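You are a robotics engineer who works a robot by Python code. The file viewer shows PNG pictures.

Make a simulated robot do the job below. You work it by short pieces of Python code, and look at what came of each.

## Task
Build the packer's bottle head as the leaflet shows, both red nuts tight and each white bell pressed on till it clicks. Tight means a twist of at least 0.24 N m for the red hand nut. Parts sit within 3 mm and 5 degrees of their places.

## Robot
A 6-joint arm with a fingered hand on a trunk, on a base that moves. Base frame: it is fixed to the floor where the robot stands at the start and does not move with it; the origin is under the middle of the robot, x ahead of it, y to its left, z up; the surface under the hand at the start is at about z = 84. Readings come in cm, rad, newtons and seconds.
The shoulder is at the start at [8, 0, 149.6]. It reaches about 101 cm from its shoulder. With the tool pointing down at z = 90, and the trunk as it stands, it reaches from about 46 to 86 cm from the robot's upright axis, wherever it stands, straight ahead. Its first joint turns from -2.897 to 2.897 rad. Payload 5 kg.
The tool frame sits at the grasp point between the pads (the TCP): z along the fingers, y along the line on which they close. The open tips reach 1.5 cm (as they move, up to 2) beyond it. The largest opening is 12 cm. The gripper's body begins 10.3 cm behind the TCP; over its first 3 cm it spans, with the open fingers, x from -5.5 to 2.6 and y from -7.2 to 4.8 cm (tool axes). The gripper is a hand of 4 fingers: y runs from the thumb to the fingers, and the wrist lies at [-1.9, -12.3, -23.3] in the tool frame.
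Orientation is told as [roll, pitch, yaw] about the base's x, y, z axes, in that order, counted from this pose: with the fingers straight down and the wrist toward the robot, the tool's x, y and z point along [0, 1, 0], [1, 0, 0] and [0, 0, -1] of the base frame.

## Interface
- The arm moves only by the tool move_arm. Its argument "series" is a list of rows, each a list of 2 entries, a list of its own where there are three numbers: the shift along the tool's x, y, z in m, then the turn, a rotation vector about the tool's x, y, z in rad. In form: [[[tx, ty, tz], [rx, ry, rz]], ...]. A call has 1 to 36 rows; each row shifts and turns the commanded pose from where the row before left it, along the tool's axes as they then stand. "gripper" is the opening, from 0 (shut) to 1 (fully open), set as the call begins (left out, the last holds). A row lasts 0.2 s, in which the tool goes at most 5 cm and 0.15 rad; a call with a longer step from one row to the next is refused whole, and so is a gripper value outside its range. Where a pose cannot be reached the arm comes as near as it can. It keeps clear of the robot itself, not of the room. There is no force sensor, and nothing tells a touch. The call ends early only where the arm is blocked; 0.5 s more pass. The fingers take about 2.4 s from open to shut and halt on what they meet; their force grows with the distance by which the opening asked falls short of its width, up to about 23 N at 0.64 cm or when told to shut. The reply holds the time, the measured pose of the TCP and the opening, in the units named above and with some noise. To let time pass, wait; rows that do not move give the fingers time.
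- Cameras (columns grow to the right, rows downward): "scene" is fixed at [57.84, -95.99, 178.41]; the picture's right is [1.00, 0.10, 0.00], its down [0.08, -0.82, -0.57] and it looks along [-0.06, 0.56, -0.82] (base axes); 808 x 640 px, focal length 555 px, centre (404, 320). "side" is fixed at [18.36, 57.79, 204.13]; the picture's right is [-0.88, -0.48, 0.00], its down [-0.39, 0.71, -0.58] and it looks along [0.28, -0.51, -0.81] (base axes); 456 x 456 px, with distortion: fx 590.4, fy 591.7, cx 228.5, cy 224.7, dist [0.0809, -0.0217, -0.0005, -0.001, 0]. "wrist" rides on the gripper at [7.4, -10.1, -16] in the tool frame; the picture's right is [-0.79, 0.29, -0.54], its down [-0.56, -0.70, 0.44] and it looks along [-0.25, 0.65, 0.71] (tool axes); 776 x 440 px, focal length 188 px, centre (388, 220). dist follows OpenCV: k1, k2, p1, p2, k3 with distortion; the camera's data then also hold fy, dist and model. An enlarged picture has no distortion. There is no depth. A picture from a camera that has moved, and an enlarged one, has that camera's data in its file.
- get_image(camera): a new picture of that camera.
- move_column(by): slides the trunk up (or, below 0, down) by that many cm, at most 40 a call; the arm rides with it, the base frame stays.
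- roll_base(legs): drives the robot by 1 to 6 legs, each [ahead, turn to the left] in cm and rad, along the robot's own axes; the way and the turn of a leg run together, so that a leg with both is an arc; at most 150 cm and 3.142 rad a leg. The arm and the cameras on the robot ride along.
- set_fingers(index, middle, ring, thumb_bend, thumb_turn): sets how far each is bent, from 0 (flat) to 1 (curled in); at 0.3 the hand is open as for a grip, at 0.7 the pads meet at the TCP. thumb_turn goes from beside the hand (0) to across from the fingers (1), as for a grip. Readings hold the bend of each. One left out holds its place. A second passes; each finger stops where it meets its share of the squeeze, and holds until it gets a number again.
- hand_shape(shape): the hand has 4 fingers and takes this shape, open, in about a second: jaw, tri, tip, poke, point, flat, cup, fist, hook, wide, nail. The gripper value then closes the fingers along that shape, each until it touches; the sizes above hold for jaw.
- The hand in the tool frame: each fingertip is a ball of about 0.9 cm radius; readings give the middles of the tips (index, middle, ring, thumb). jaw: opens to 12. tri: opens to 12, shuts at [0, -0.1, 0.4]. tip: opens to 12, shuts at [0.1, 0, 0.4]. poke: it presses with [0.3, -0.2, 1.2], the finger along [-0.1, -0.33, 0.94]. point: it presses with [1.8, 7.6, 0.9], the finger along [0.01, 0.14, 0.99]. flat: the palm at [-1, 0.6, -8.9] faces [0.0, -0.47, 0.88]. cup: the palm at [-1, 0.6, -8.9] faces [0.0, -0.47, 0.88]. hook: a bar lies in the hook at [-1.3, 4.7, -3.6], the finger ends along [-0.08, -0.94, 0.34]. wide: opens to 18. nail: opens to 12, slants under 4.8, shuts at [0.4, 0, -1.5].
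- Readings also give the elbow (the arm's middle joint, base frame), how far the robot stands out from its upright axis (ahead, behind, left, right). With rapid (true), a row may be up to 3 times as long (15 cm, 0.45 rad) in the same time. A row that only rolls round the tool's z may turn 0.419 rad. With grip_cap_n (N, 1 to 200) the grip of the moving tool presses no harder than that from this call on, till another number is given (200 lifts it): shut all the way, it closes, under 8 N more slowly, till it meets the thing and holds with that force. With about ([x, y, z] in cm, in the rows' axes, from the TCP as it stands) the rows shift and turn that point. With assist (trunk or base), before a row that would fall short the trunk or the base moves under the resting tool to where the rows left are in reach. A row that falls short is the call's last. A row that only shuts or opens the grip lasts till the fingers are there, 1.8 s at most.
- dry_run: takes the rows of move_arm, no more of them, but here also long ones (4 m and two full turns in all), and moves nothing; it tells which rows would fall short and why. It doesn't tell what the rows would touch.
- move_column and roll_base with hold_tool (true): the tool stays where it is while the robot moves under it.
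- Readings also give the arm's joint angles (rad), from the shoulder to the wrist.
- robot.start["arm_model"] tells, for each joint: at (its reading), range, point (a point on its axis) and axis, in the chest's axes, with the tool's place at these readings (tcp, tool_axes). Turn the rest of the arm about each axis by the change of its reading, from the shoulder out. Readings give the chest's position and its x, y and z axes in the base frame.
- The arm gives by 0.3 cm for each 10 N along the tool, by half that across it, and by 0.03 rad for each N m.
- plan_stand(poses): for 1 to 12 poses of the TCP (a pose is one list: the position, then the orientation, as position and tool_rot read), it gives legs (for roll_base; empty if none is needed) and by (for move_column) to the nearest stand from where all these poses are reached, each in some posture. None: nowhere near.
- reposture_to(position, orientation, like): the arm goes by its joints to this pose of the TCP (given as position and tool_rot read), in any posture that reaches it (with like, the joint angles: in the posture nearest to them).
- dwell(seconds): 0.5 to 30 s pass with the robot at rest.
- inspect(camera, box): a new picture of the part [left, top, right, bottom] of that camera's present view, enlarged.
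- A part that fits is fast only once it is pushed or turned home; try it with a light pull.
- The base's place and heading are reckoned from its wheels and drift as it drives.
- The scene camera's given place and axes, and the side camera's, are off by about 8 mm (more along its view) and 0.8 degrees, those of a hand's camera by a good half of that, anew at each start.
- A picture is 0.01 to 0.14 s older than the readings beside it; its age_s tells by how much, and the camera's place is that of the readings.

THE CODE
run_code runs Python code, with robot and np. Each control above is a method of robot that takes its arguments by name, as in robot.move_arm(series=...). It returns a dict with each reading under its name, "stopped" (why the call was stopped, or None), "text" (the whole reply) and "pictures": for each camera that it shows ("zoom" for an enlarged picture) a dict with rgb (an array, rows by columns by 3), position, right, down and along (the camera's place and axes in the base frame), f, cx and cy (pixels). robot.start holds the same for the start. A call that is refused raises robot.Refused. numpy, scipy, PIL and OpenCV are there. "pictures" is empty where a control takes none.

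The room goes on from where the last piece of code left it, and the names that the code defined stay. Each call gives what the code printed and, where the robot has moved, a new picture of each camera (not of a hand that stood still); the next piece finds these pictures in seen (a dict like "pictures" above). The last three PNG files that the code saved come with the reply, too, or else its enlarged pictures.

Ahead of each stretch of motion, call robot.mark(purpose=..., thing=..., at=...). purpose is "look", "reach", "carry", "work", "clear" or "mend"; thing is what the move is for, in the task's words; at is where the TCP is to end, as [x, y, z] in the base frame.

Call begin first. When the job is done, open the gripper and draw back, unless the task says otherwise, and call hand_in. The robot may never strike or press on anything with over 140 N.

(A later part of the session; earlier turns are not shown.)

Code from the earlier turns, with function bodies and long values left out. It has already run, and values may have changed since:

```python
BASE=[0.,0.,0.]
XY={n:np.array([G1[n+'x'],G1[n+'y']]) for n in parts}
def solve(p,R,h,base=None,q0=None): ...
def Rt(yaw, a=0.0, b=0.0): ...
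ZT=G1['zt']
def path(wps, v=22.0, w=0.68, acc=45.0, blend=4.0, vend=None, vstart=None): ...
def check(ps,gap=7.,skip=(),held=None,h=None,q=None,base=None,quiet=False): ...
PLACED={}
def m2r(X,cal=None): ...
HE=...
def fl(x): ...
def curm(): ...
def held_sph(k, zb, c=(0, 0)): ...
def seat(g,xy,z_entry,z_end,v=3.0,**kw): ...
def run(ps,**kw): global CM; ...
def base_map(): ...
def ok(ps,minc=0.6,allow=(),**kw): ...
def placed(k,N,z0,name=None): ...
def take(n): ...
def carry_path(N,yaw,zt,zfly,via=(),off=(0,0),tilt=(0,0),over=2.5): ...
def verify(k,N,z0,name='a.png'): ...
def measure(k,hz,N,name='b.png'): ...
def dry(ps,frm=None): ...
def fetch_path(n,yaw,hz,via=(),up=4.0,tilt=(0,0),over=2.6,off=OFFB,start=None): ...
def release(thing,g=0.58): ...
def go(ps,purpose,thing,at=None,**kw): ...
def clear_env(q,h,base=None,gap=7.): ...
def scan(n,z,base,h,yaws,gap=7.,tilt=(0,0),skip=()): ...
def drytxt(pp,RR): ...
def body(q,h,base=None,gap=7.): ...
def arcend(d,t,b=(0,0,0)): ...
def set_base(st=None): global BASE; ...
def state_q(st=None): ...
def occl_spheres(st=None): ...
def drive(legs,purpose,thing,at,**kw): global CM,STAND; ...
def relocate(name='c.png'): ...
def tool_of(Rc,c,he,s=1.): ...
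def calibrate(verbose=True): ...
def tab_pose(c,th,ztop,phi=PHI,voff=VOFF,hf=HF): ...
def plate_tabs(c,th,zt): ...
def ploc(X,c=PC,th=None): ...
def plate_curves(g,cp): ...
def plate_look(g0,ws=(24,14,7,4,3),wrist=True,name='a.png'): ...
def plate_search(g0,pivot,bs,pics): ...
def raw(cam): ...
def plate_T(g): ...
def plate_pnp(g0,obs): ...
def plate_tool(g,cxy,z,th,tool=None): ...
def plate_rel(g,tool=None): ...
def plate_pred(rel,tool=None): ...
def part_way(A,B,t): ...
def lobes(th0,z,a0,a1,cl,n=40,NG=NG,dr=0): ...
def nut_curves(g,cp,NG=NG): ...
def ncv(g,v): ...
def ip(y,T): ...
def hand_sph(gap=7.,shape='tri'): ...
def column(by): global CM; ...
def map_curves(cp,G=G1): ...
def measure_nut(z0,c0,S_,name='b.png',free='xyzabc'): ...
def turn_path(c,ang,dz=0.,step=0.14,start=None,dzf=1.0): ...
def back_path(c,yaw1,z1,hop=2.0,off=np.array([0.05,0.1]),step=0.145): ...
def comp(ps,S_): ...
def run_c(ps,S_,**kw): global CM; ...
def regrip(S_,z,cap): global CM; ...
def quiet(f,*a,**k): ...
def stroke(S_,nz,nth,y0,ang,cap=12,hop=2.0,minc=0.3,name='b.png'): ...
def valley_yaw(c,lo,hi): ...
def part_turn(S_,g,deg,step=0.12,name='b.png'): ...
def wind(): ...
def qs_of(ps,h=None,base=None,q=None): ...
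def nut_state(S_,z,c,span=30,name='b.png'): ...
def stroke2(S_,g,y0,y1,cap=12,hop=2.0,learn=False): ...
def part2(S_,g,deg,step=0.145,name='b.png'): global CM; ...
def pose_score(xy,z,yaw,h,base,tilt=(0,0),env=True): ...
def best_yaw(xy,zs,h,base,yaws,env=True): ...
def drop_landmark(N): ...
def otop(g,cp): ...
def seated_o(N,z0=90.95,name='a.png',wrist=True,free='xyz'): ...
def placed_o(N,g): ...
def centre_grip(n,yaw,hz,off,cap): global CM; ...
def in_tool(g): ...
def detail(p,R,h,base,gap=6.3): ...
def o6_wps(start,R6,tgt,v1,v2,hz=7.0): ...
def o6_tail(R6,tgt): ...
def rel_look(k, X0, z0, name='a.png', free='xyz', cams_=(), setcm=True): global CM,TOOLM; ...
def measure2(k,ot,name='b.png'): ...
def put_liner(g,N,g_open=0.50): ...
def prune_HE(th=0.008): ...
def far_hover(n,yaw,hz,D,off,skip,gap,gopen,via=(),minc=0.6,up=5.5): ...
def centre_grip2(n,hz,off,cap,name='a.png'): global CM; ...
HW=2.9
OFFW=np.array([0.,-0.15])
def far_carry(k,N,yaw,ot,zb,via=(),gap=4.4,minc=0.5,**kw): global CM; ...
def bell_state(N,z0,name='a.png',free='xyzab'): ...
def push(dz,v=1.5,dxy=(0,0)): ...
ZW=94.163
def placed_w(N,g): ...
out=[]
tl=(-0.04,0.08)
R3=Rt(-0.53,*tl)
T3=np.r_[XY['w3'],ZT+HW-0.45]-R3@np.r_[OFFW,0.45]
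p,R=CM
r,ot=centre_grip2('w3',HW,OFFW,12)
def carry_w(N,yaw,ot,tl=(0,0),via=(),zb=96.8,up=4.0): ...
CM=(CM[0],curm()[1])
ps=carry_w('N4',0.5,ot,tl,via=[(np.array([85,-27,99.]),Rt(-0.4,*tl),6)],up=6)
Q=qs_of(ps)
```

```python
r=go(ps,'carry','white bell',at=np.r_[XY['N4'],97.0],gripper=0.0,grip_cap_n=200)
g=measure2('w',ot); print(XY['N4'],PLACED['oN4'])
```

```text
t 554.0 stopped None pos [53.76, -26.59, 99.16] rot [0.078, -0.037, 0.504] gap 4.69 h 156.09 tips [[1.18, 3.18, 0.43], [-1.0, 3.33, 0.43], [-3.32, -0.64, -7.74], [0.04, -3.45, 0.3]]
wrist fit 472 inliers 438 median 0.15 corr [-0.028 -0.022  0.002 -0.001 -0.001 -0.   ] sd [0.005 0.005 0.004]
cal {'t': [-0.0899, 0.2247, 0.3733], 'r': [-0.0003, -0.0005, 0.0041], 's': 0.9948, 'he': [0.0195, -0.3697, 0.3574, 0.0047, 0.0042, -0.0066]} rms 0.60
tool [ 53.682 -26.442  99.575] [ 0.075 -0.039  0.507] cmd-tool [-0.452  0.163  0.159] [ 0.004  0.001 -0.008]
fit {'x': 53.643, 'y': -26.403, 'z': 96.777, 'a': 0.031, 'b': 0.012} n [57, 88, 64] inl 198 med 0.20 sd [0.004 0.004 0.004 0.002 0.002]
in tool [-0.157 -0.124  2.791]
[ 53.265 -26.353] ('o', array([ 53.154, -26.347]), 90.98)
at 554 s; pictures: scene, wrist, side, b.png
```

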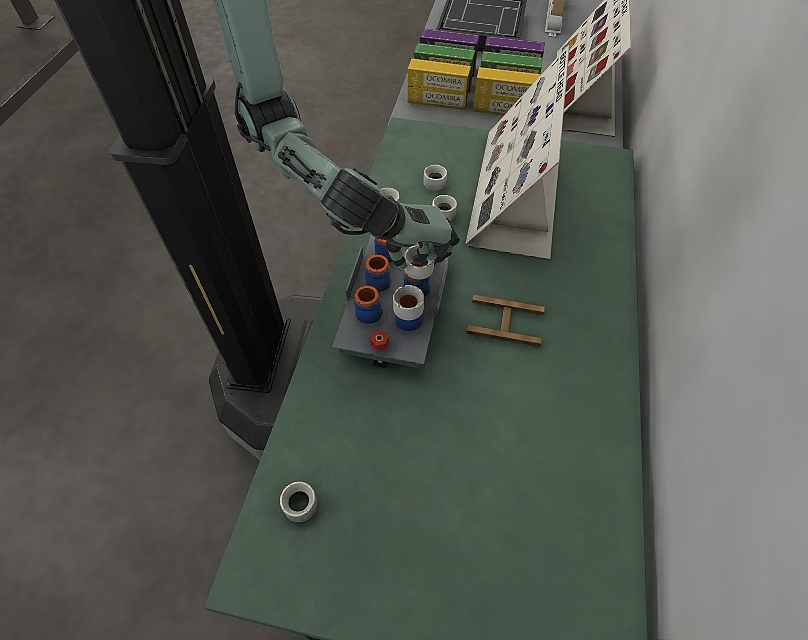

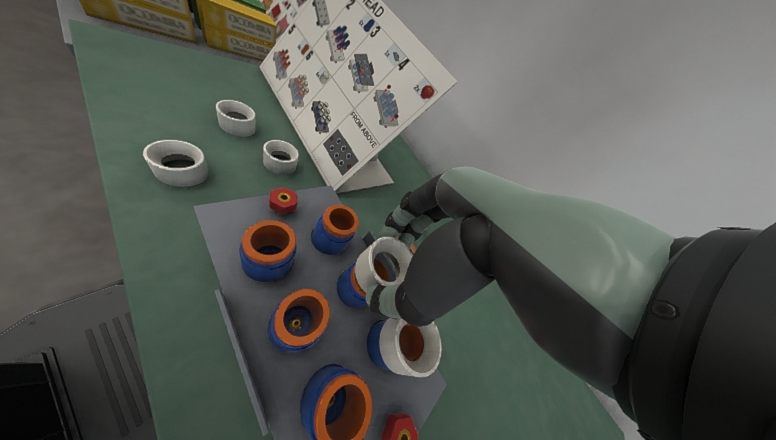

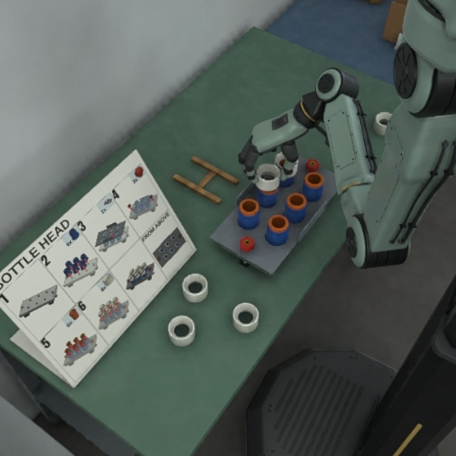

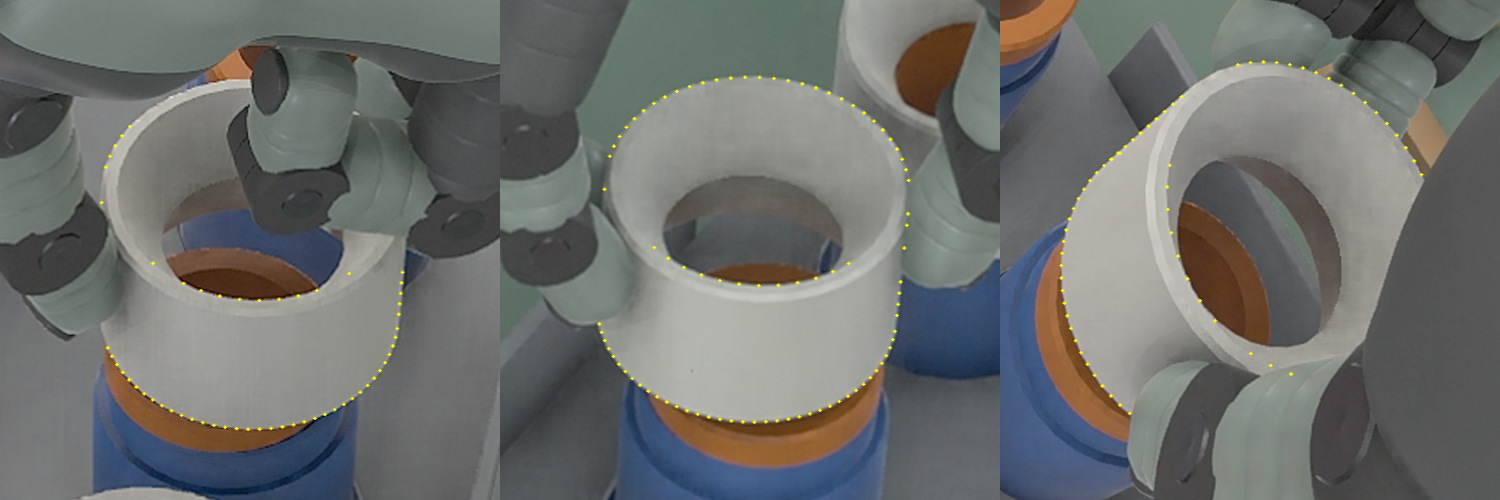

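```python
def put_bell(g,N,g_open=0.565):
    global CM
    c=0.7*XY[N]+0.3*PLACED['o'+N][1]
    ze=min(g['z'],96.3+0.6*np.hypot(g['x']-c[0],g['y']-c[1]))
    r=seat(g,c,ze,94.55,v=3.0); PLACED.pop('o'+N,None)
    g1=bell_state(N,94.6,name='c.png')
    assert g1['z']<94.85 and np.hypot(g1['a'],g1['b'])<0.05
    robot.mark(purpose='work',thing='white bell',at=fl(m2r(CM[0]-[0,0,0.5])))
    dz=g1['z']-ZW+0.72
    r=push(-dz,v=2.0); g2=bell_state(N,ZW,name='b.png')
    assert g2['z']<ZW+0.05
    r=push(0.72+0.27,v=2.6); g3=bell_state(N,ZW,name='b.png')
    assert abs(g3['z']-g2['z'])<0.04
    release('white bell',g_open)
    g4=bell_state(N,ZW); CM=TOOLM; placed_w(N,g4); return g4
g=put_bell(g,'N4')
```

```text
t 555.3 stopped None pos [53.39, -26.39, 96.98] rot [0.053, -0.031, 0.507] gap 4.68 h 156.09 tips [[1.18, 3.18, 0.43], [-1.0, 3.33, 0.43], [-3.32, -0.64, -7.74], [0.04, -3.45, 0.3]]
bell N4 off [ 0.037 -0.001] bottom 94.584 tilt 0.013 0.008 | cmd-tool [-0.09   0.044 -0.039] [-0.006 -0.004 -0.   ] in tool [-0.133 -0.12   2.798]
t 556.2 stopped None pos [53.41, -26.49, 96.54] rot [0.05, -0.035, 0.508] gap 4.69 h 156.09 tips [[1.18, 3.18, 0.43], [-1.0, 3.33, 0.43], [-3.32, -0.64, -7.74], [0.03, -3.49, 0.3]]
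bell N4 off [-0.004  0.008] bottom 94.167 tilt 0.002 0.003 | cmd-tool [-0.06   0.046 -0.679] [-0.005 -0.001 -0.002] in tool [-0.106 -0.127  2.714]
t 556.9 stopped None pos [53.53, -26.35, 96.6] rot [0.054, -0.03, 0.507] gap 4.61 h 155.99 tips [[1.18, 3.09, 0.51], [-1.14, 3.32, 0.5], [-3.32, -0.64, -7.74], [0.03, -3.49, 0.3]]
bell N4 off [-0.005  0.006] bottom 94.170 tilt 0.002 0.004 | cmd-tool [-0.042  0.069  0.198] [-0.007 -0.006 -0.002] in tool [-0.113 -0.097  2.826]
t 558.3 stopped None pos [53.42, -26.58, 97.02] rot [0.05, -0.031, 0.506] gap 6.76 h 156.03 tips [[1.1, 4.26, 0.53], [-1.07, 4.3, 0.51], [-3.29, -0.79, -6.71], [-0.03, -4.36, 0.44]]
bell N4 off [-0.002  0.009] bottom 94.168 tilt 0.003 0.002 | cmd-tool [-0.075  0.25  -0.091] [-0.005 -0.003  0.   ] in tool [ 0.057 -0.048  3.127]
at 558 s; pictures: scene, wrist, side, c.png, b.png, a.png
```

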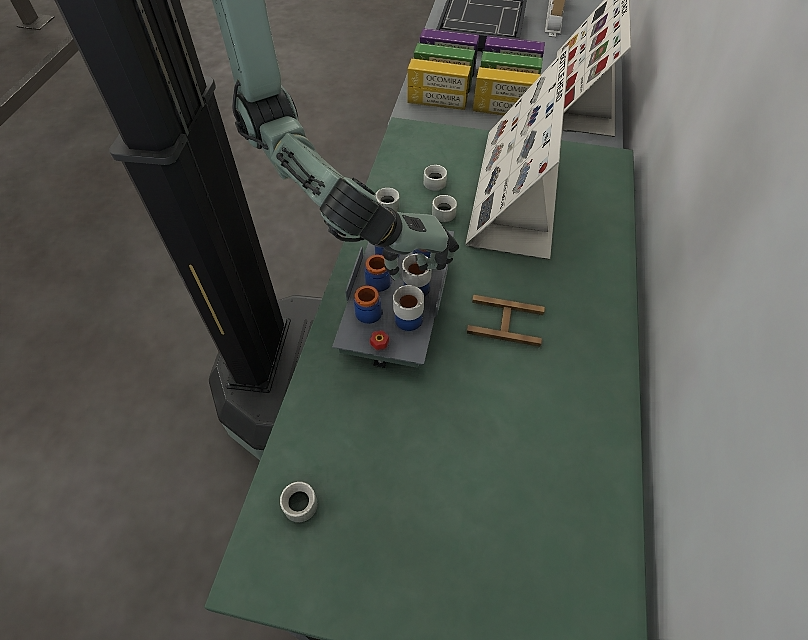

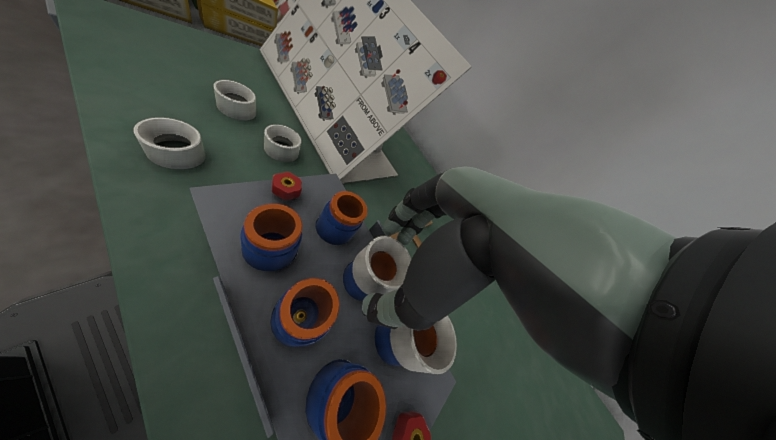

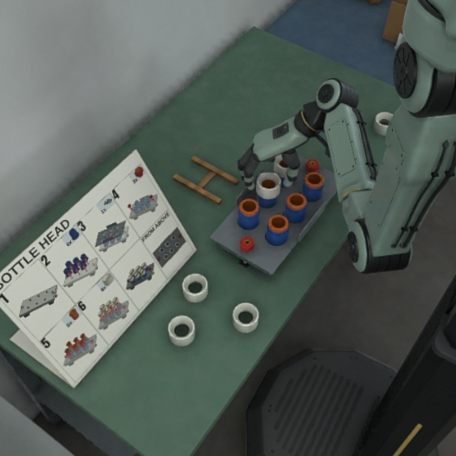

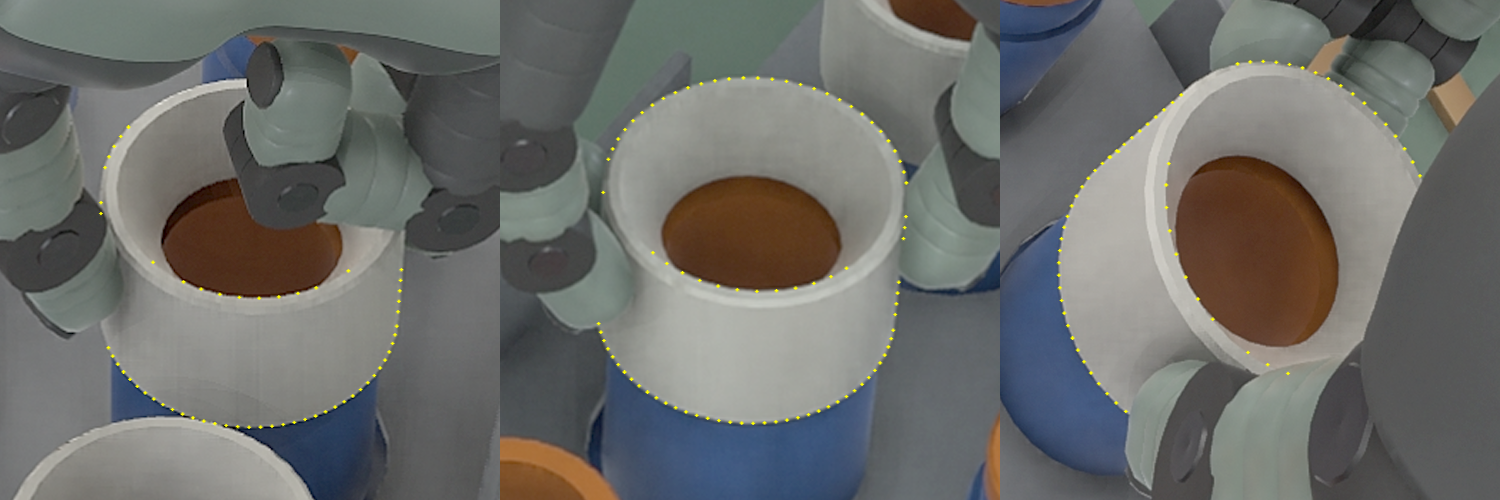

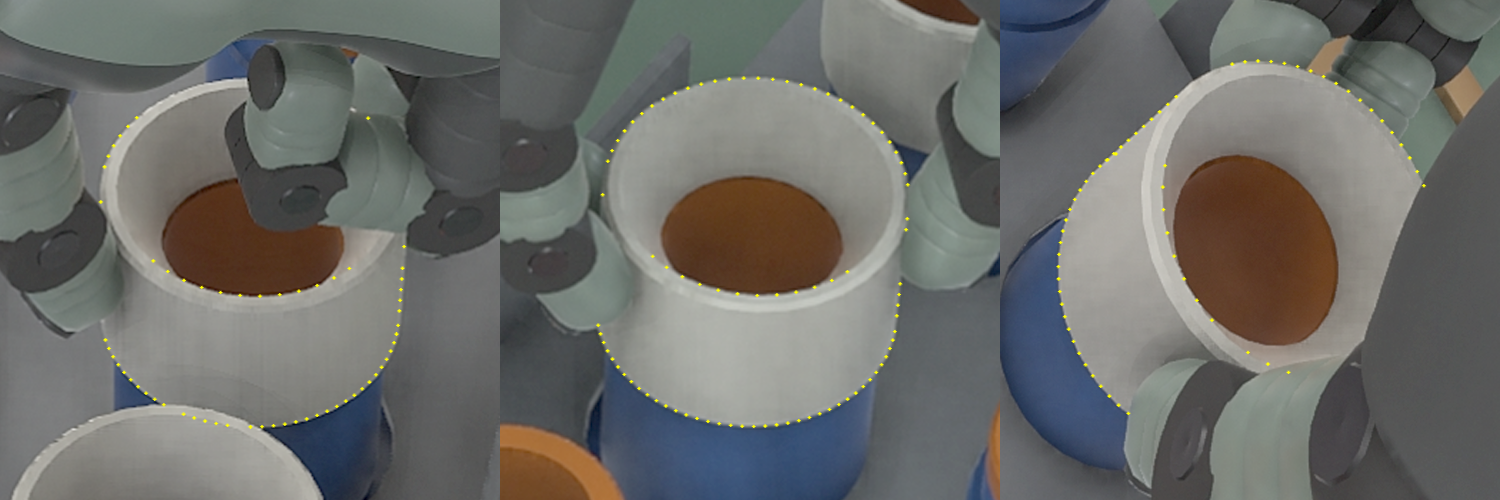

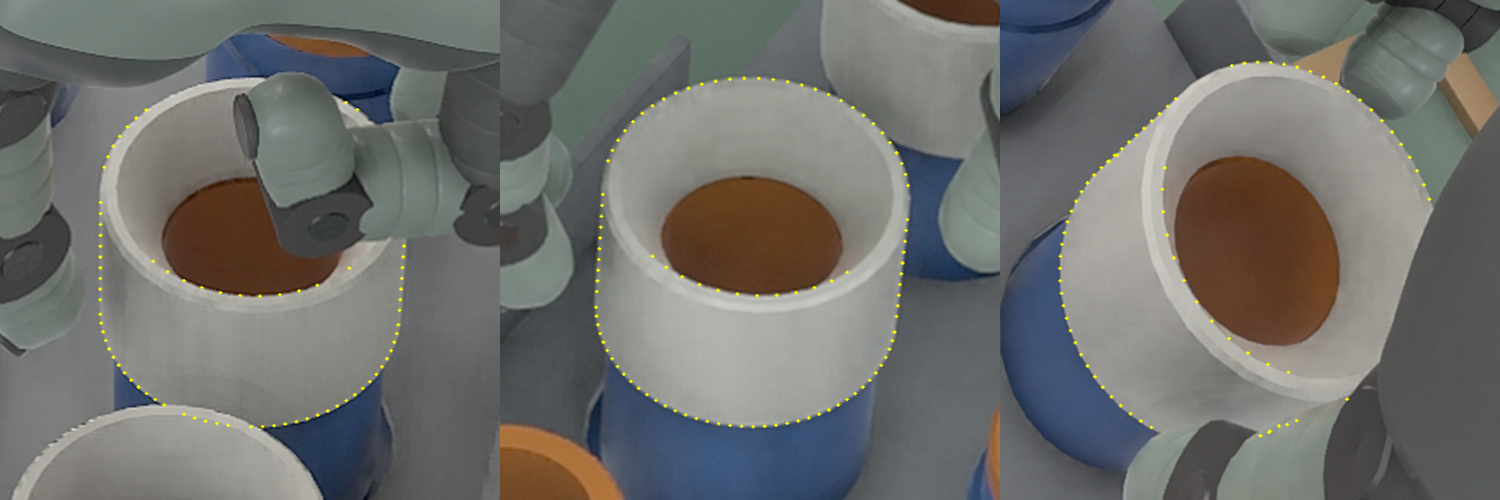

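```python
def near_fetch(n,yaw,skipN,via=(),minc=0.8,up=3.5):
    p,R=CM; Rn=Rt(yaw); tgt=np.r_[XY[n],ZT+HW]-Rn@np.r_[OFFW,0]
    ps=path([(p,R),(p+[0,0,up+2],R,2.5)]+list(via)+[(tgt+[0,0,8.0],Rn,3.0),(tgt,Rn)],vend=(9,1.5))
    ok(ps,gap=7.4,skip=tuple(k+skipN for k in('b','neck','o','w'))+(n,),minc=minc); assert dry(ps); print('q2 min',qs_of(ps)[:,1].min())
    return ps
ps=near_fetch('w5',1.1,'N4',via=[(np.array([55.5,-6,102.]),Rt(0.95),5)])
r=go(ps,'reach','white bell',gripper=0.615)
r,ot=centre_grip2('w5',HW,OFFW,12)
ps=carry_w('N2',0.68,ot,up=11)
ok(ps,gap=5.6,held=held_sph('w',ot[2],ot[:2]),minc=0.5); assert dry(ps)
```

```text
rows 12 ik err 0.00 margin 0.18 dq 0.14 q [ 0.07 -0.16  1.69  0.61 -1.31 -1.27] [('table', (1.5, 12)), ('oN3', (1.8, 0)), ('neckN3', (2.1, 0)), ('oN2', (2.4, 0)), ('wN6', (2.4, 0))]
dry: every row is in reach
q2 min -0.18898078740115068
t 561.1 stopped None pos [57.72, 1.68, 86.95] rot [-0.003, 0.003, 1.097] gap 7.34 h 156.03 tips [[1.06, 4.61, 0.49], [-1.09, 4.59, 0.51], [-3.26, -0.84, -6.51], [-0.01, -4.7, 0.3]]
correction [-0.025 -0.01  -0.095]
t 562.4 stopped None pos [57.75, 1.69, 86.75] rot [-0.003, 0.001, 1.097] gap 5.05 h 156.03 tips [[1.13, 3.11, 0.47], [-1.07, 3.29, 0.47], [-3.26, -0.84, -6.51], [0.01, -3.92, 0.41]]
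in tool [ 0.027 -0.182  2.919] tilt 0.006 0.001
rows 10 ik err 0.00 margin 0.27 dq 0.13 q [ 0.69 -0.15  2.06  0.64 -1.73 -1.22] [('held-oN2', (0.8, 10)), ('table', (1.5, 0)), ('held-neckN2', (1.6, 10)), ('wN4', (2.4, 10)), ('held-wN4', (2.4, 10))]
dry: every row is in reach
at 562 s; pictures: scene, wrist, side, a.png
```

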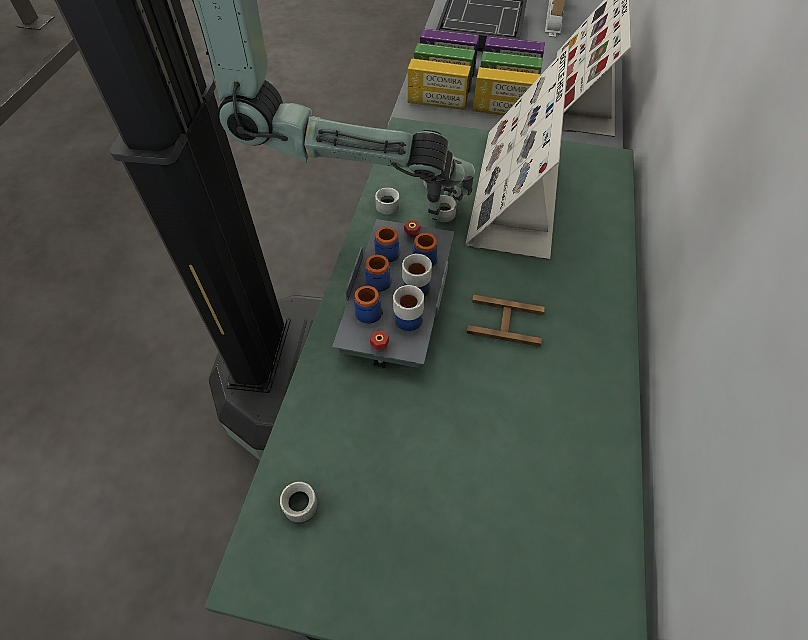

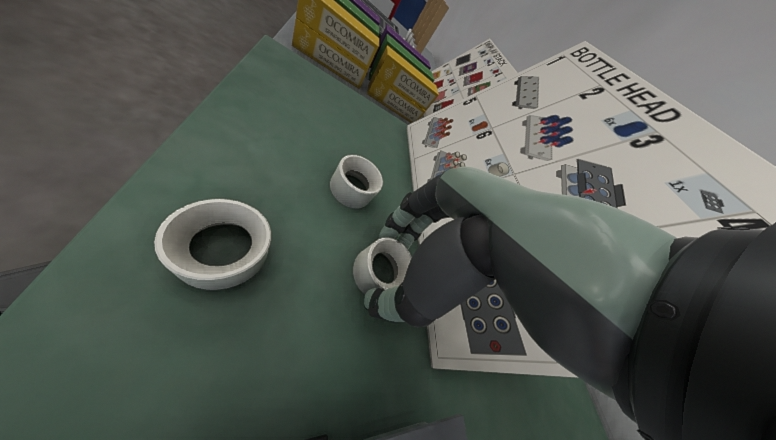

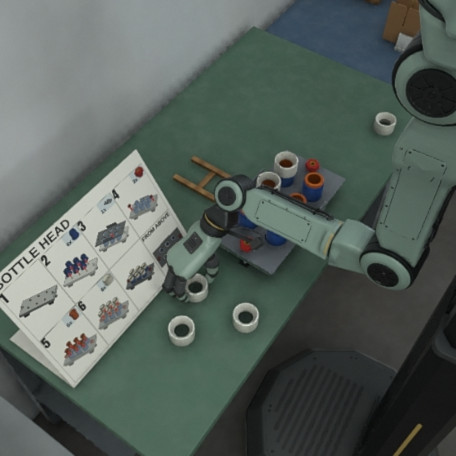

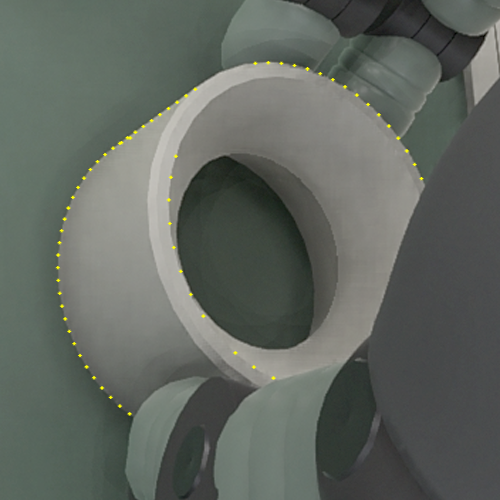

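```python
r=go(ps,'carry','white bell',at=np.r_[XY['N2'],97.0],gripper=0.0,grip_cap_n=200)
g=measure2('w',ot); print(XY['N2'],PLACED['oN2'])
assert np.hypot(g['a'],g['b'])<0.05 and g['z']>96.35
g=put_bell(g,'N2')
```

```text
t 564.9 stopped None pos [54.49, -18.31, 99.34] rot [0.005, 0.001, 0.678] gap 4.45 h 156.03 tips [[1.25, 2.85, 0.52], [-1.07, 3.05, 0.48], [-3.21, -0.57, -7.82], [0.01, -3.56, 0.43]]
wrist fit 305 inliers 266 median 0.16 corr [ 0.103  0.14  -0.01   0.001  0.001  0.   ] sd [0.008 0.007 0.005]
cal {'t': [-0.0831, 0.2181, 0.3713], 'r': [-0.0003, -0.0004, 0.0042], 's': 0.9948, 'he': [0.0213, -0.3683, 0.3564, 0.0047, 0.0042, -0.0066]} rms 0.60
tool [ 54.335 -18.29   99.668] [ 0.003 -0.002  0.679] cmd-tool [ 0.074 -0.122  0.052] [-0.004 -0.001  0.001]
fit {'x': 54.101, 'y': -18.343, 'z': 96.868, 'a': 0.022, 'b': 0.02} n [68, 82, 62] inl 201 med 0.19 sd [0.004 0.004 0.003 0.002 0.002]
in tool [ 0.096 -0.219  2.8  ]
[ 54.25  -18.506] ('o', array([ 54.333, -18.493]), 90.98)
t 566.3 stopped None pos [54.52, -18.42, 96.93] rot [-0.022, 0.002, 0.678] gap 4.47 h 156.03 tips [[1.25, 2.85, 0.52], [-1.07, 3.05, 0.48], [-3.21, -0.57, -7.82], [0.01, -3.56, 0.43]]
bell N2 off [ 0.046 -0.   ] bottom 94.481 tilt 0.009 0.014 | cmd-tool [-0.069  0.028  0.078] [ 0.002 -0.005 -0.   ] in tool [ 0.141 -0.229  2.791]
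t 567.3 stopped None pos [54.47, -18.42, 96.36] rot [-0.029, 0.0, 0.678] gap 4.52 h 156.05 tips [[1.25, 2.85, 0.52], [-1.11, 3.11, 0.38], [-3.21, -0.57, -7.82], [0.01, -3.69, 0.44]]
bell N2 off [0.001 0.018] bottom 94.170 tilt 0.000 0.004 | cmd-tool [-0.037 -0.014 -0.545] [ 0.004  0.002 -0.   ] in tool [ 0.143 -0.263  2.686]
t 568.0 stopped None pos [54.59, -18.45, 96.68] rot [-0.025, 0.002, 0.678] gap 4.42 h 156.07 tips [[1.25, 2.85, 0.52], [-1.08, 3.06, 0.56], [-3.21, -0.57, -7.82], [0.04, -3.78, 0.35]]
bell N2 off [-0.001  0.018] bottom 94.175 tilt 0.001 0.005 | cmd-tool [-0.023  0.002  0.302] [ 0.003 -0.004 -0.001] in tool [ 0.14  -0.235  2.825]
t 569.7 stopped None pos [54.58, -18.59, 96.76] rot [-0.028, 0.001, 0.675] gap 6.91 h 156.11 tips [[1.08, 4.33, 0.54], [-1.07, 4.27, 0.55], [-3.27, -0.92, -6.59], [-0.04, -4.54, 0.31]]
bell N2 off [-0.002  0.022] bottom 94.175 tilt 0.002 0.003 | cmd-tool [-0.155  0.087  0.092] [ 0.003  0.    -0.   ] in tool [ 0.306 -0.291  3.03 ]
at 570 s; pictures: scene, wrist, side, c.png, b.png, a.png
```

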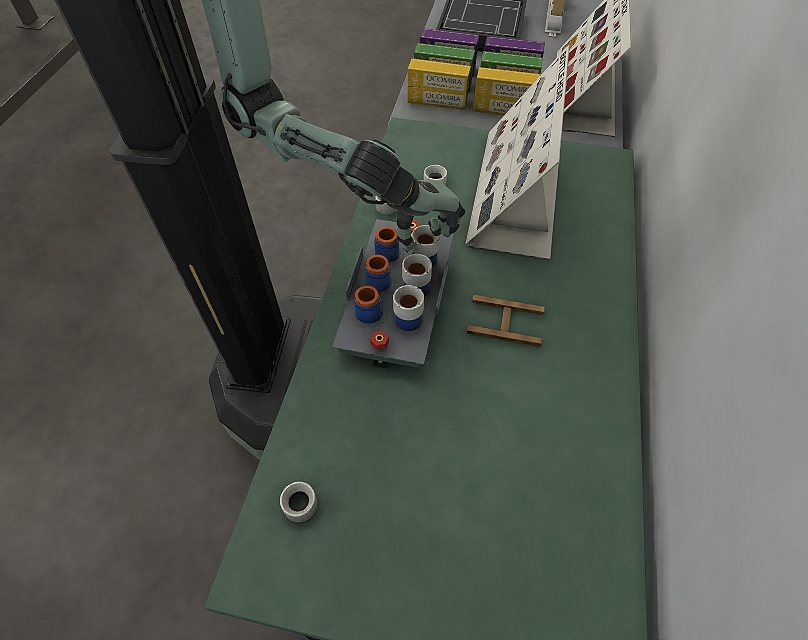

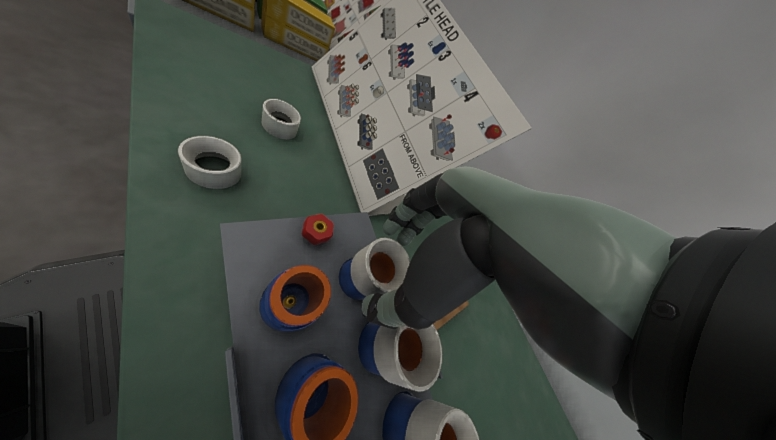

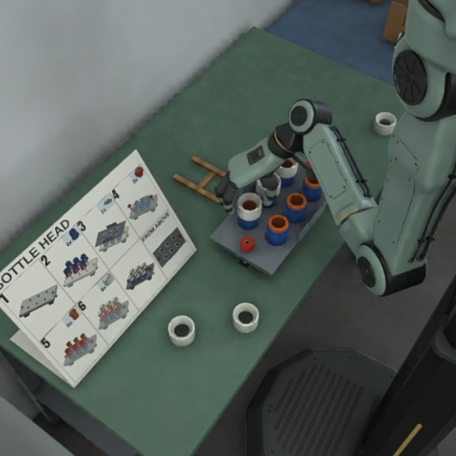

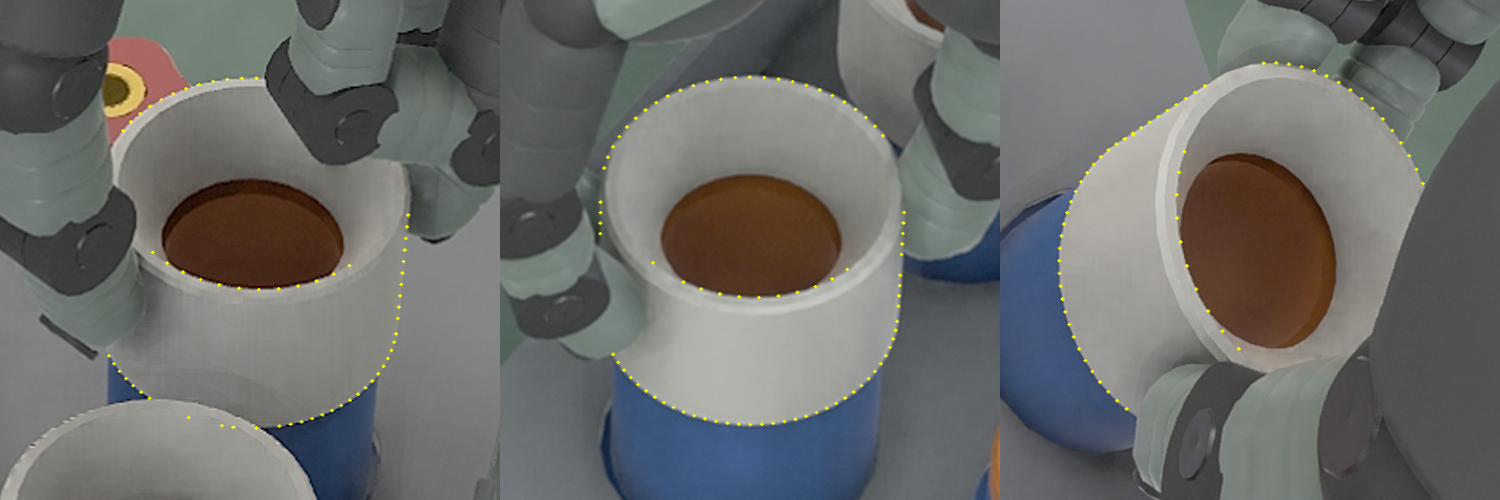

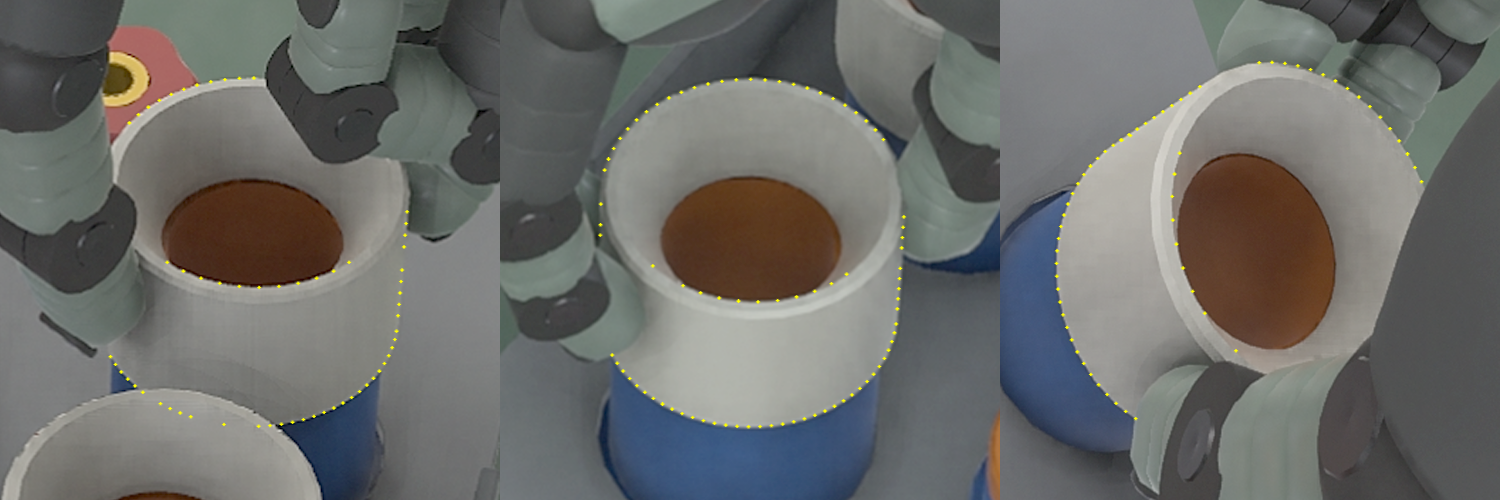

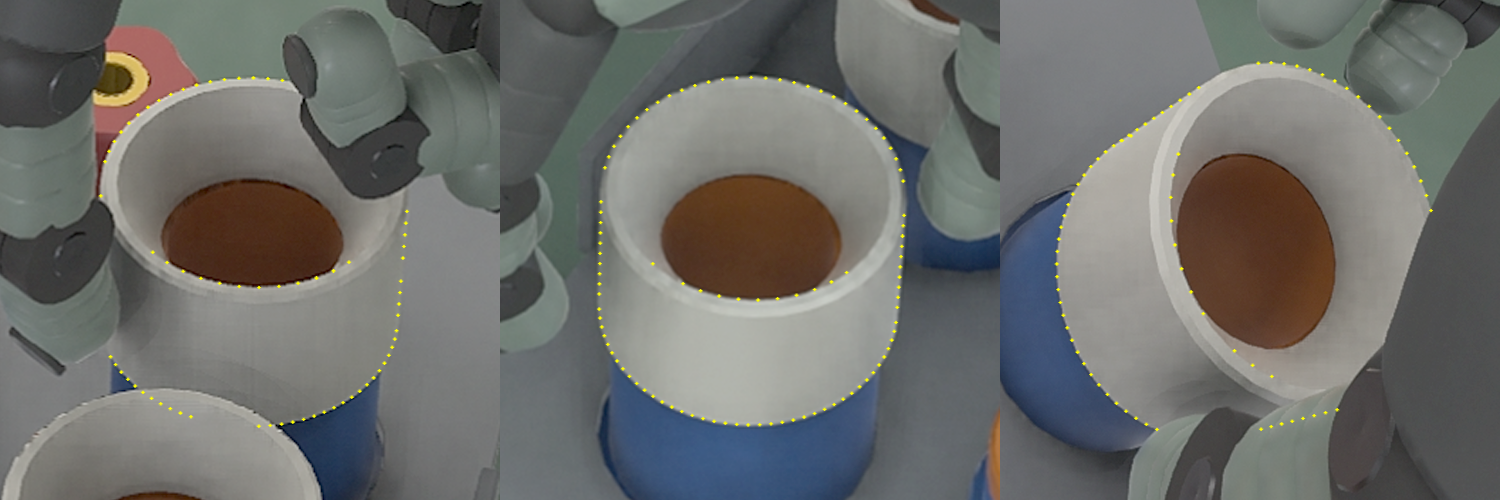

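```python
for bx in (1.5,3.5):
    A=np.array([bx,-7.45,-0.012]); print('base',bx)
    scan('w4',ZT+HW,A,156.1,[0.7,1.0,1.2,1.4],gap=7.4); scan('w4',98,A,156.1,[0.7,1.0,1.2,1.4],gap=7.4)
    scan('w6',ZT+HW,A,156.1,[0.5,0.7,1.0],gap=7.4); scan('w1',ZT+HW,A,156.1,[-1.3,-1.1,-0.9],gap=7.4)
    for N in ('N3','N1'): scan(N,97.2,A,156.1,[0.5,0.6,0.67,0.75,0.9],gap=6.9,skip=('b'+N,'neck'+N,'o'+N))
    scan('N5',97.2,A,156.1,[-1.2,-1.0,-0.9,-0.8],gap=6.9,skip=('bN5','neckN5','oN5'))
```

```text
base 1.5
w4 h 156.1 0.7:m0.75 q2=-0.28 L9.0 W9.0 O4.6 | 1.0:m0.77 q2=-0.21 L9.0 W9.0 O4.4 | 1.2:m0.64 q2=-0.15 L9.0 W9.0 O4.8 | 1.4:m0.52 q2=-0.09 L9.0 W9.0 O5.6
w4 h 156.1 0.7:m0.44 q2=-0.28 L9.0 W9.0 O9.0 | 1.0:m0.50 q2=-0.20 L9.0 W9.0 O9.0 | 1.2:m0.38 q2=-0.14 L9.0 W9.0 O9.0 | 1.4:m0.27 q2=-0.08 L9.0 W9.0 O9.0
w6 h 156.1 0.5:m1.01 q2=-0.01 L5.2 W9.0 O5.3 | 0.7:m1.04 q2=0.01 L5.7 W9.0 O5.1 | 1.0:m0.91 q2=0.08 L6.8 W9.0 O5.4
w1 h 156.1 -1.3:m0.74 q2=0.54 L9.0 W9.0 O9.0 | -1.1:m0.72 q2=0.55 L9.0 W9.0 O9.0 | -0.9:m0.65 q2=0.59 L9.0 W9.0 O9.0
N3 h 156.1 0.5:m0.40 q2=-0.03 L9.0 W9.0 O-0.2 | 0.6:m0.34 q2=0.00 L9.0 W9.0 O0.3 | 0.7:m0.30 q2=0.02 L9.0 W9.0 O0.7 | 0.8:m0.26 q2=0.05 L9.0 W9.0 O1.1 | 0.9:m0.18 q2=0.09 L9.0 W9.0 O0.9
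N1 h 156.1 0.5:m0.50 q2=-0.13 L9.0 W9.0 O-0.1 | 0.6:m0.44 q2=-0.10 L9.0 W9.0 O0.4 | 0.7:m0.40 q2=-0.08 L9.0 W9.0 O0.8 | 0.8:m0.35 q2=-0.06 L9.0 W9.0 O1.2 | 0.9:m0.27 q2=-0.01 L9.0 W9.0 O1.6
N5 h 156.1 -1.2:m0.60 q2=-0.13 L9.0 W9.0 O1.3 | -1.0:m0.58 q2=-0.15 L9.0 W9.0 O1.3 | -0.9:m0.57 q2=-0.16 L9.0 W9.0 O0.9 | -0.8:m0.57 q2=-0.16 L9.0 W9.0 O0.5
base 3.5
w4 h 156.1 0.7:m0.72 q2=-0.33 L9.0 W9.0 O4.6 | 1.0:m0.77 q2=-0.25 L9.0 W9.0 O4.4 | 1.2:m0.64 q2=-0.20 L9.0 W9.0 O4.8 | 1.4:m0.51 q2=-0.14 L9.0 W9.0 O5.6
w4 h 156.1 0.7:m0.40 q2=-0.33 L9.0 W9.0 O9.0 | 1.0:m0.47 q2=-0.25 L9.0 W9.0 O9.0 | 1.2:m0.38 q2=-0.19 L9.0 W9.0 O9.0 | 1.4:m0.26 q2=-0.13 L9.0 W9.0 O9.0
w6 h 156.1 0.5:m0.96 q2=-0.06 L5.2 W9.0 O5.3 | 0.7:m0.98 q2=-0.03 L5.7 W9.0 O5.1 | 1.0:m0.90 q2=0.03 L6.8 W9.0 O5.4
w1 h 156.1 -1.3:m0.80 q2=0.50 L9.0 W9.0 O9.0 | -1.1:m0.77 q2=0.52 L9.0 W9.0 O9.0 | -0.9:m0.70 q2=0.56 L9.0 W9.0 O9.0
N3 h 156.1 0.5:m0.37 q2=-0.06 L9.0 W9.0 O-0.2 | 0.6:m0.31 q2=-0.03 L9.0 W9.0 O0.3 | 0.7:m0.28 q2=-0.01 L9.0 W9.0 O0.7 | 0.8:m0.23 q2=0.01 L9.0 W9.0 O1.1 | 0.9:m0.15 q2=0.06 L9.0 W9.0 O0.9
N1 h 156.1 0.5:m0.48 q2=-0.17 L9.0 W9.0 O-0.1 | 0.6:m0.42 q2=-0.14 L9.0 W9.0 O0.4 | 0.7:m0.38 q2=-0.12 L9.0 W9.0 O0.8 | 0.8:m0.33 q2=-0.10 L9.0 W9.0 O1.2 | 0.9:m0.25 q2=-0.05 L9.0 W9.0 O1.6
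N5 h 156.1 -1.2:m0.56 q2=-0.17 L9.0 W9.0 O1.3 | -1.0:m0.54 q2=-0.19 L9.0 W9.0 O1.3 | -0.9:m0.53 q2=-0.20 L9.0 W9.0 O0.9 | -0.8:m0.53 q2=-0.20 L9.0 W9.0 O0.5
at 570 s; pictures: none, as the robot has not moved
```

```python
set_base(); DB=BASE[0]-2.0; hd=np.array([np.cos(BASE[2]),np.sin(BASE[2]),0]); print(BASE,DB)
p,R=CM; Rn=Rt(1.15); T4=np.r_[XY['w4'],ZT+HW]-Rn@np.r_[OFFW,0]
hov=T4+DB*hd+[0,0,7.0]
ps=path([(p,R),(p+[0,0,5.0],R,2.5),(hov+[0,-5,5],Rt(1.1),5),(hov,Rn)])
q=ok(ps,gap=7.3,skip=('bN2','neckN2','oN2','wN2'),minc=0.9); assert dry(ps); print(qs_of(ps)[:,1].min())
for d in np.linspace(0,DB,5): check([(hov-d*hd,Rn)],gap=7.4,q=q,base=arcend(-d,0,BASE))
r=go(ps,'reach','white bell',at=T4,gripper=0.615)
r=drive([[-float(DB),0.0]],'reach','white bell',T4)
relocate(); print('miss',T4+[0,0,7]-CM[0])
g=rel_look('w',XY['w4'],ZT)
```

```text
[np.float64(14.57772732386937), np.float64(-7.512083910475301), np.float64(-0.013400994829249406)] 12.57772732386937
rows 9 ik err 0.00 margin 0.26 dq 0.12 q [ 0.04 -0.18  1.92  0.6  -1.49 -1.18] [('wN4', (1.5, 0)), ('oN4', (2.2, 0)), ('neckN4', (2.5, 0)), ('oN1', (2.8, 0)), ('bN4', (2.9, 0))]
dry: every row is in reach
-0.1804860389558807
rows 0 ik err 0.00 margin 0.51 dq 0.00 q [ 0.04 -0.18  1.92  0.6  -1.49 -1.18] [('w6', (5.7, 0)), ('nS1', (7.3, 0)), ('plate', (7.3, 0)), ('leaf', (8.1, 0)), ('base', (8.4, 0))]
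rows 0 ik err 0.00 margin 0.51 dq 0.00 q [ 0.04 -0.18  1.92  0.6  -1.49 -1.18] [('w6', (5.4, 0)), ('nS1', (6.8, 0)), ('plate', (7.0, 0)), ('w4', (7.4, 0)), ('base', (8.1, 0))]
rows 0 ik err 0.00 margin 0.51 dq 0.00 q [ 0.04 -0.18  1.92  0.6  -1.49 -1.18] [('w4', (5.8, 0)), ('w6', (5.8, 0)), ('plate', (6.8, 0)), ('nS1', (7.3, 0)), ('base', (7.9, 0))]
rows 0 ik err 0.00 margin 0.51 dq 0.00 q [ 0.04 -0.18  1.92  0.6  -1.49 -1.18] [('w4', (5.2, 0)), ('w6', (6.5, 0)), ('plate', (6.5, 0)), ('base', (7.6, 0)), ('table', (8.5, 0))]
rows 0 ik err 0.00 margin 0.51 dq 0.00 q [ 0.04 -0.18  1.92  0.6  -1.49 -1.18] [('w4', (5.2, 0)), ('plate', (6.3, 0)), ('base', (7.7, 0)), ('w6', (8.1, 0)), ('table', (8.5, 0))]
t 571.9 stopped None pos [56.4, 2.55, 93.86] rot [0.0, 0.006, 1.149] gap 7.38 h 156.11 tips [[1.18, 4.52, 0.47], [-1.14, 4.39, 0.41], [-3.34, -0.76, -6.49], [0.03, -4.72, 0.41]]
t 573.7 stopped None pos [43.78, 2.75, 93.83] rot [0.0, 0.004, 1.148] gap 7.38 h 156.07 tips [[1.18, 4.52, 0.47], [-1.14, 4.39, 0.41], [-3.34, -0.76, -6.49], [0.03, -4.72, 0.41]]
[1.82, -7.2, -0.02] [1.66, -7.32, 156.07] [0.9998, -0.0177, 0.0014]
wrist fit 102 inliers 100 median 0.14 corr [ 0.221  0.218  0.046 -0.01   0.005 -0.005] sd [0.03  0.022 0.012]
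cal {'t': [0.2409, 0.1142, 0.3624], 'r': [0.0003, 0.0002, 0.0078], 's': 0.9949, 'he': [0.022, -0.3664, 0.3563, 0.0046, 0.0042, -0.0067]} rms 0.62
tool [43.722  2.776 94.196] [ 0.003 -0.002  1.152] cmd-tool [-0.189 -0.044  0.108] [-0.01  -0.006 -0.004]
BASE [ 2.019 -7.697 -0.01 ]
miss [0.138 0.033 0.131]
fit {'x': 43.928, 'y': 2.448, 'z': 84.472, 'a': 0, 'b': 0} n [94] inl 91 med 0.20 sd [0.007 0.005 0.017]
tool by readings [43.749  2.602 94.315] part off [ 0.129 -0.224  0.045] cmd-tool [ 0.102 -0.05  -0.073]
at 574 s; pictures: scene, wrist, side, c.png, a.png
```

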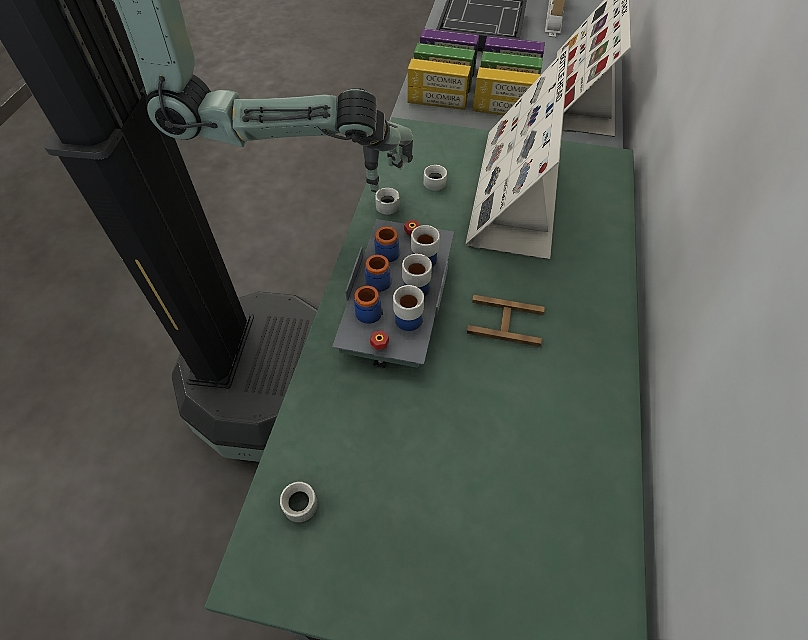

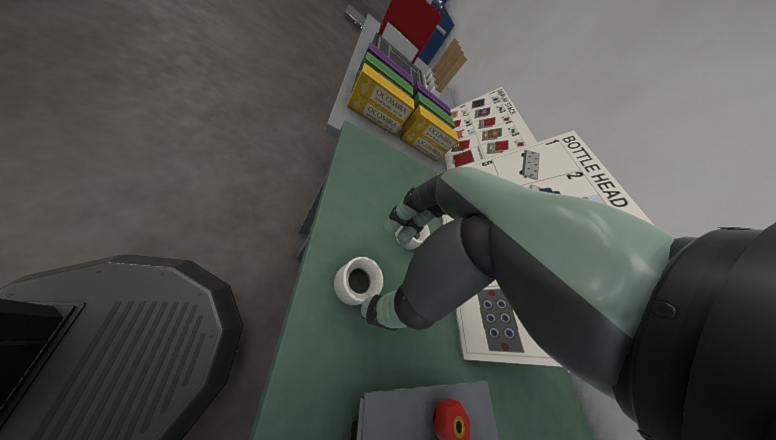

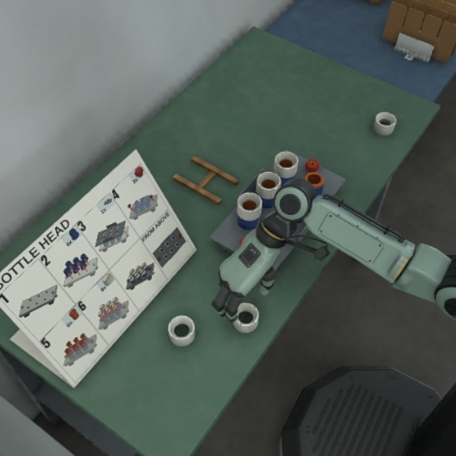

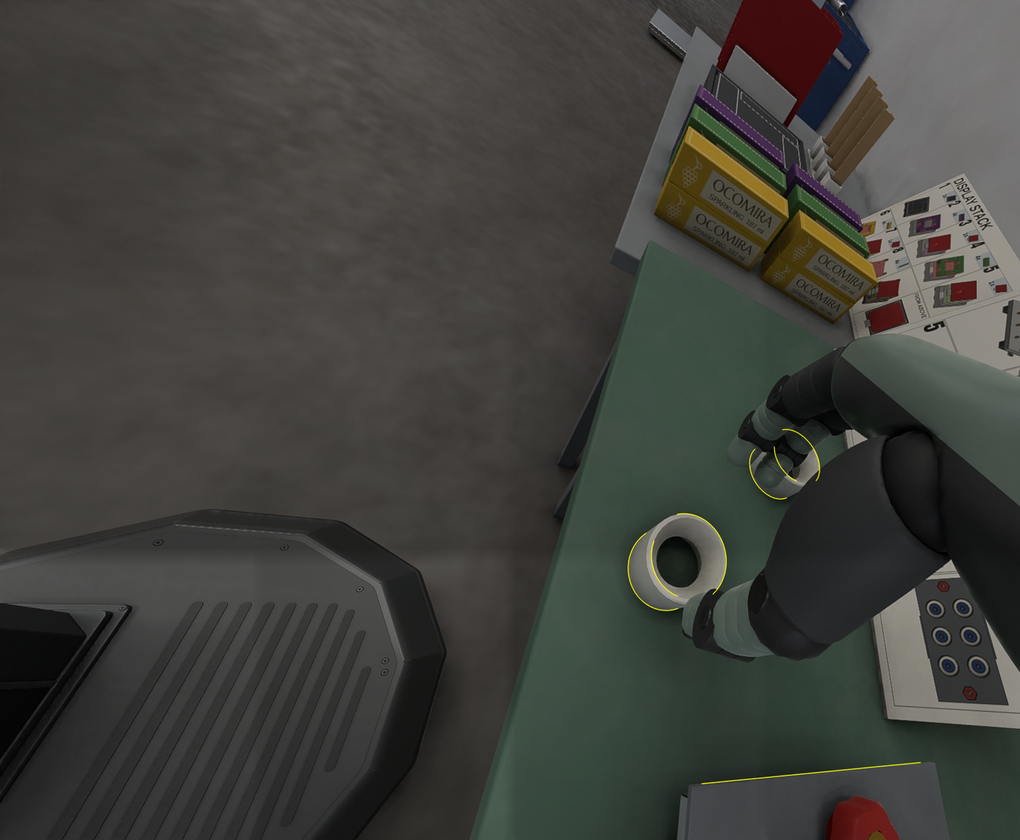

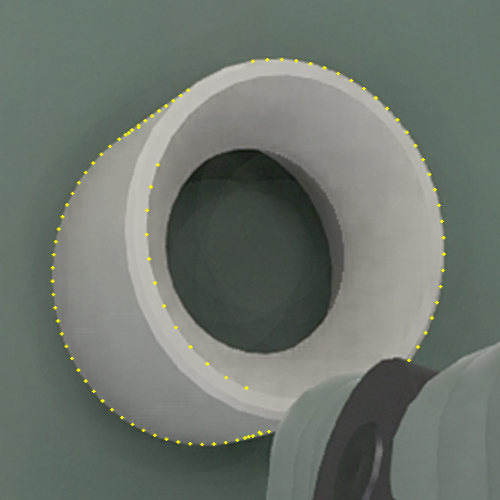

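```python
HE.pop(); calibrate(); set_base()
g=quiet(rel_look,'w',XY['w4'],ZT)
ps=path([CM,(T4,Rn)],v=10,acc=30,vend=(7,1.5)); ok(ps,gap=7.4,skip=('w4',),minc=0.9); assert dry(ps)
r=go(ps,'reach','white bell')
r,ot=centre_grip2('w4',HW,OFFW,12)
ps=carry_w('N3',0.83,ot,up=12.5,via=[(np.array([44.5,-12,101.8]),Rt(0.98),5)])
ok(ps,gap=5.6,held=held_sph('w',ot[2],ot[:2]),minc=0.5); assert dry(ps); print(qs_of(ps)[:,1].min())
```

```text
cal {'t': [-0.0764, 0.2132, 0.3672], 'r': [-0.0001, -0.0002, 0.0037], 's': 0.9949, 'he': [0.0221, -0.3667, 0.3564, 0.0046, 0.0042, -0.0066]} rms 0.60
rows 5 ik err 0.00 margin 0.52 dq 0.06 q [ 0.04 -0.17  1.7   0.62 -1.33 -1.3 ] [('table', (1.5, 5)), ('w6', (4.6, 5)), ('plate', (4.7, 4)), ('base', (5.8, 5)), ('nS1', (9.0, 5))]
dry: every row is in reach
t 575.0 stopped None pos [44.11, 2.77, 86.79] rot [0.008, -0.002, 1.15] gap 7.38 h 156.02 tips [[1.18, 4.52, 0.47], [-1.14, 4.39, 0.41], [-3.34, -0.76, -6.49], [0.03, -4.72, 0.41]]
correction [-0.224  0.003 -0.006]
t 576.3 stopped None pos [43.82, 2.72, 86.92] rot [0.007, -0.002, 1.15] gap 4.96 h 155.96 tips [[1.12, 3.09, 0.52], [-1.1, 3.19, 0.63], [-3.34, -0.76, -6.49], [-0.03, -4.02, 0.38]]
in tool [-0.086 -0.248  2.958] tilt -0.005 0.005
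rows 12 ik err 0.00 margin 0.13 dq 0.12 q [ 0.76  0.07  1.82  0.68 -1.85 -1.4 ] [('held-oN3', (0.8, 12)), ('table', (1.4, 0)), ('held-neckN3', (1.6, 12)), ('wN4', (2.1, 12)), ('held-wN4', (2.3, 12))]
dry: every row is in reach
-0.1757389838451601
at 576 s; pictures: scene, wrist, side, a.png
```

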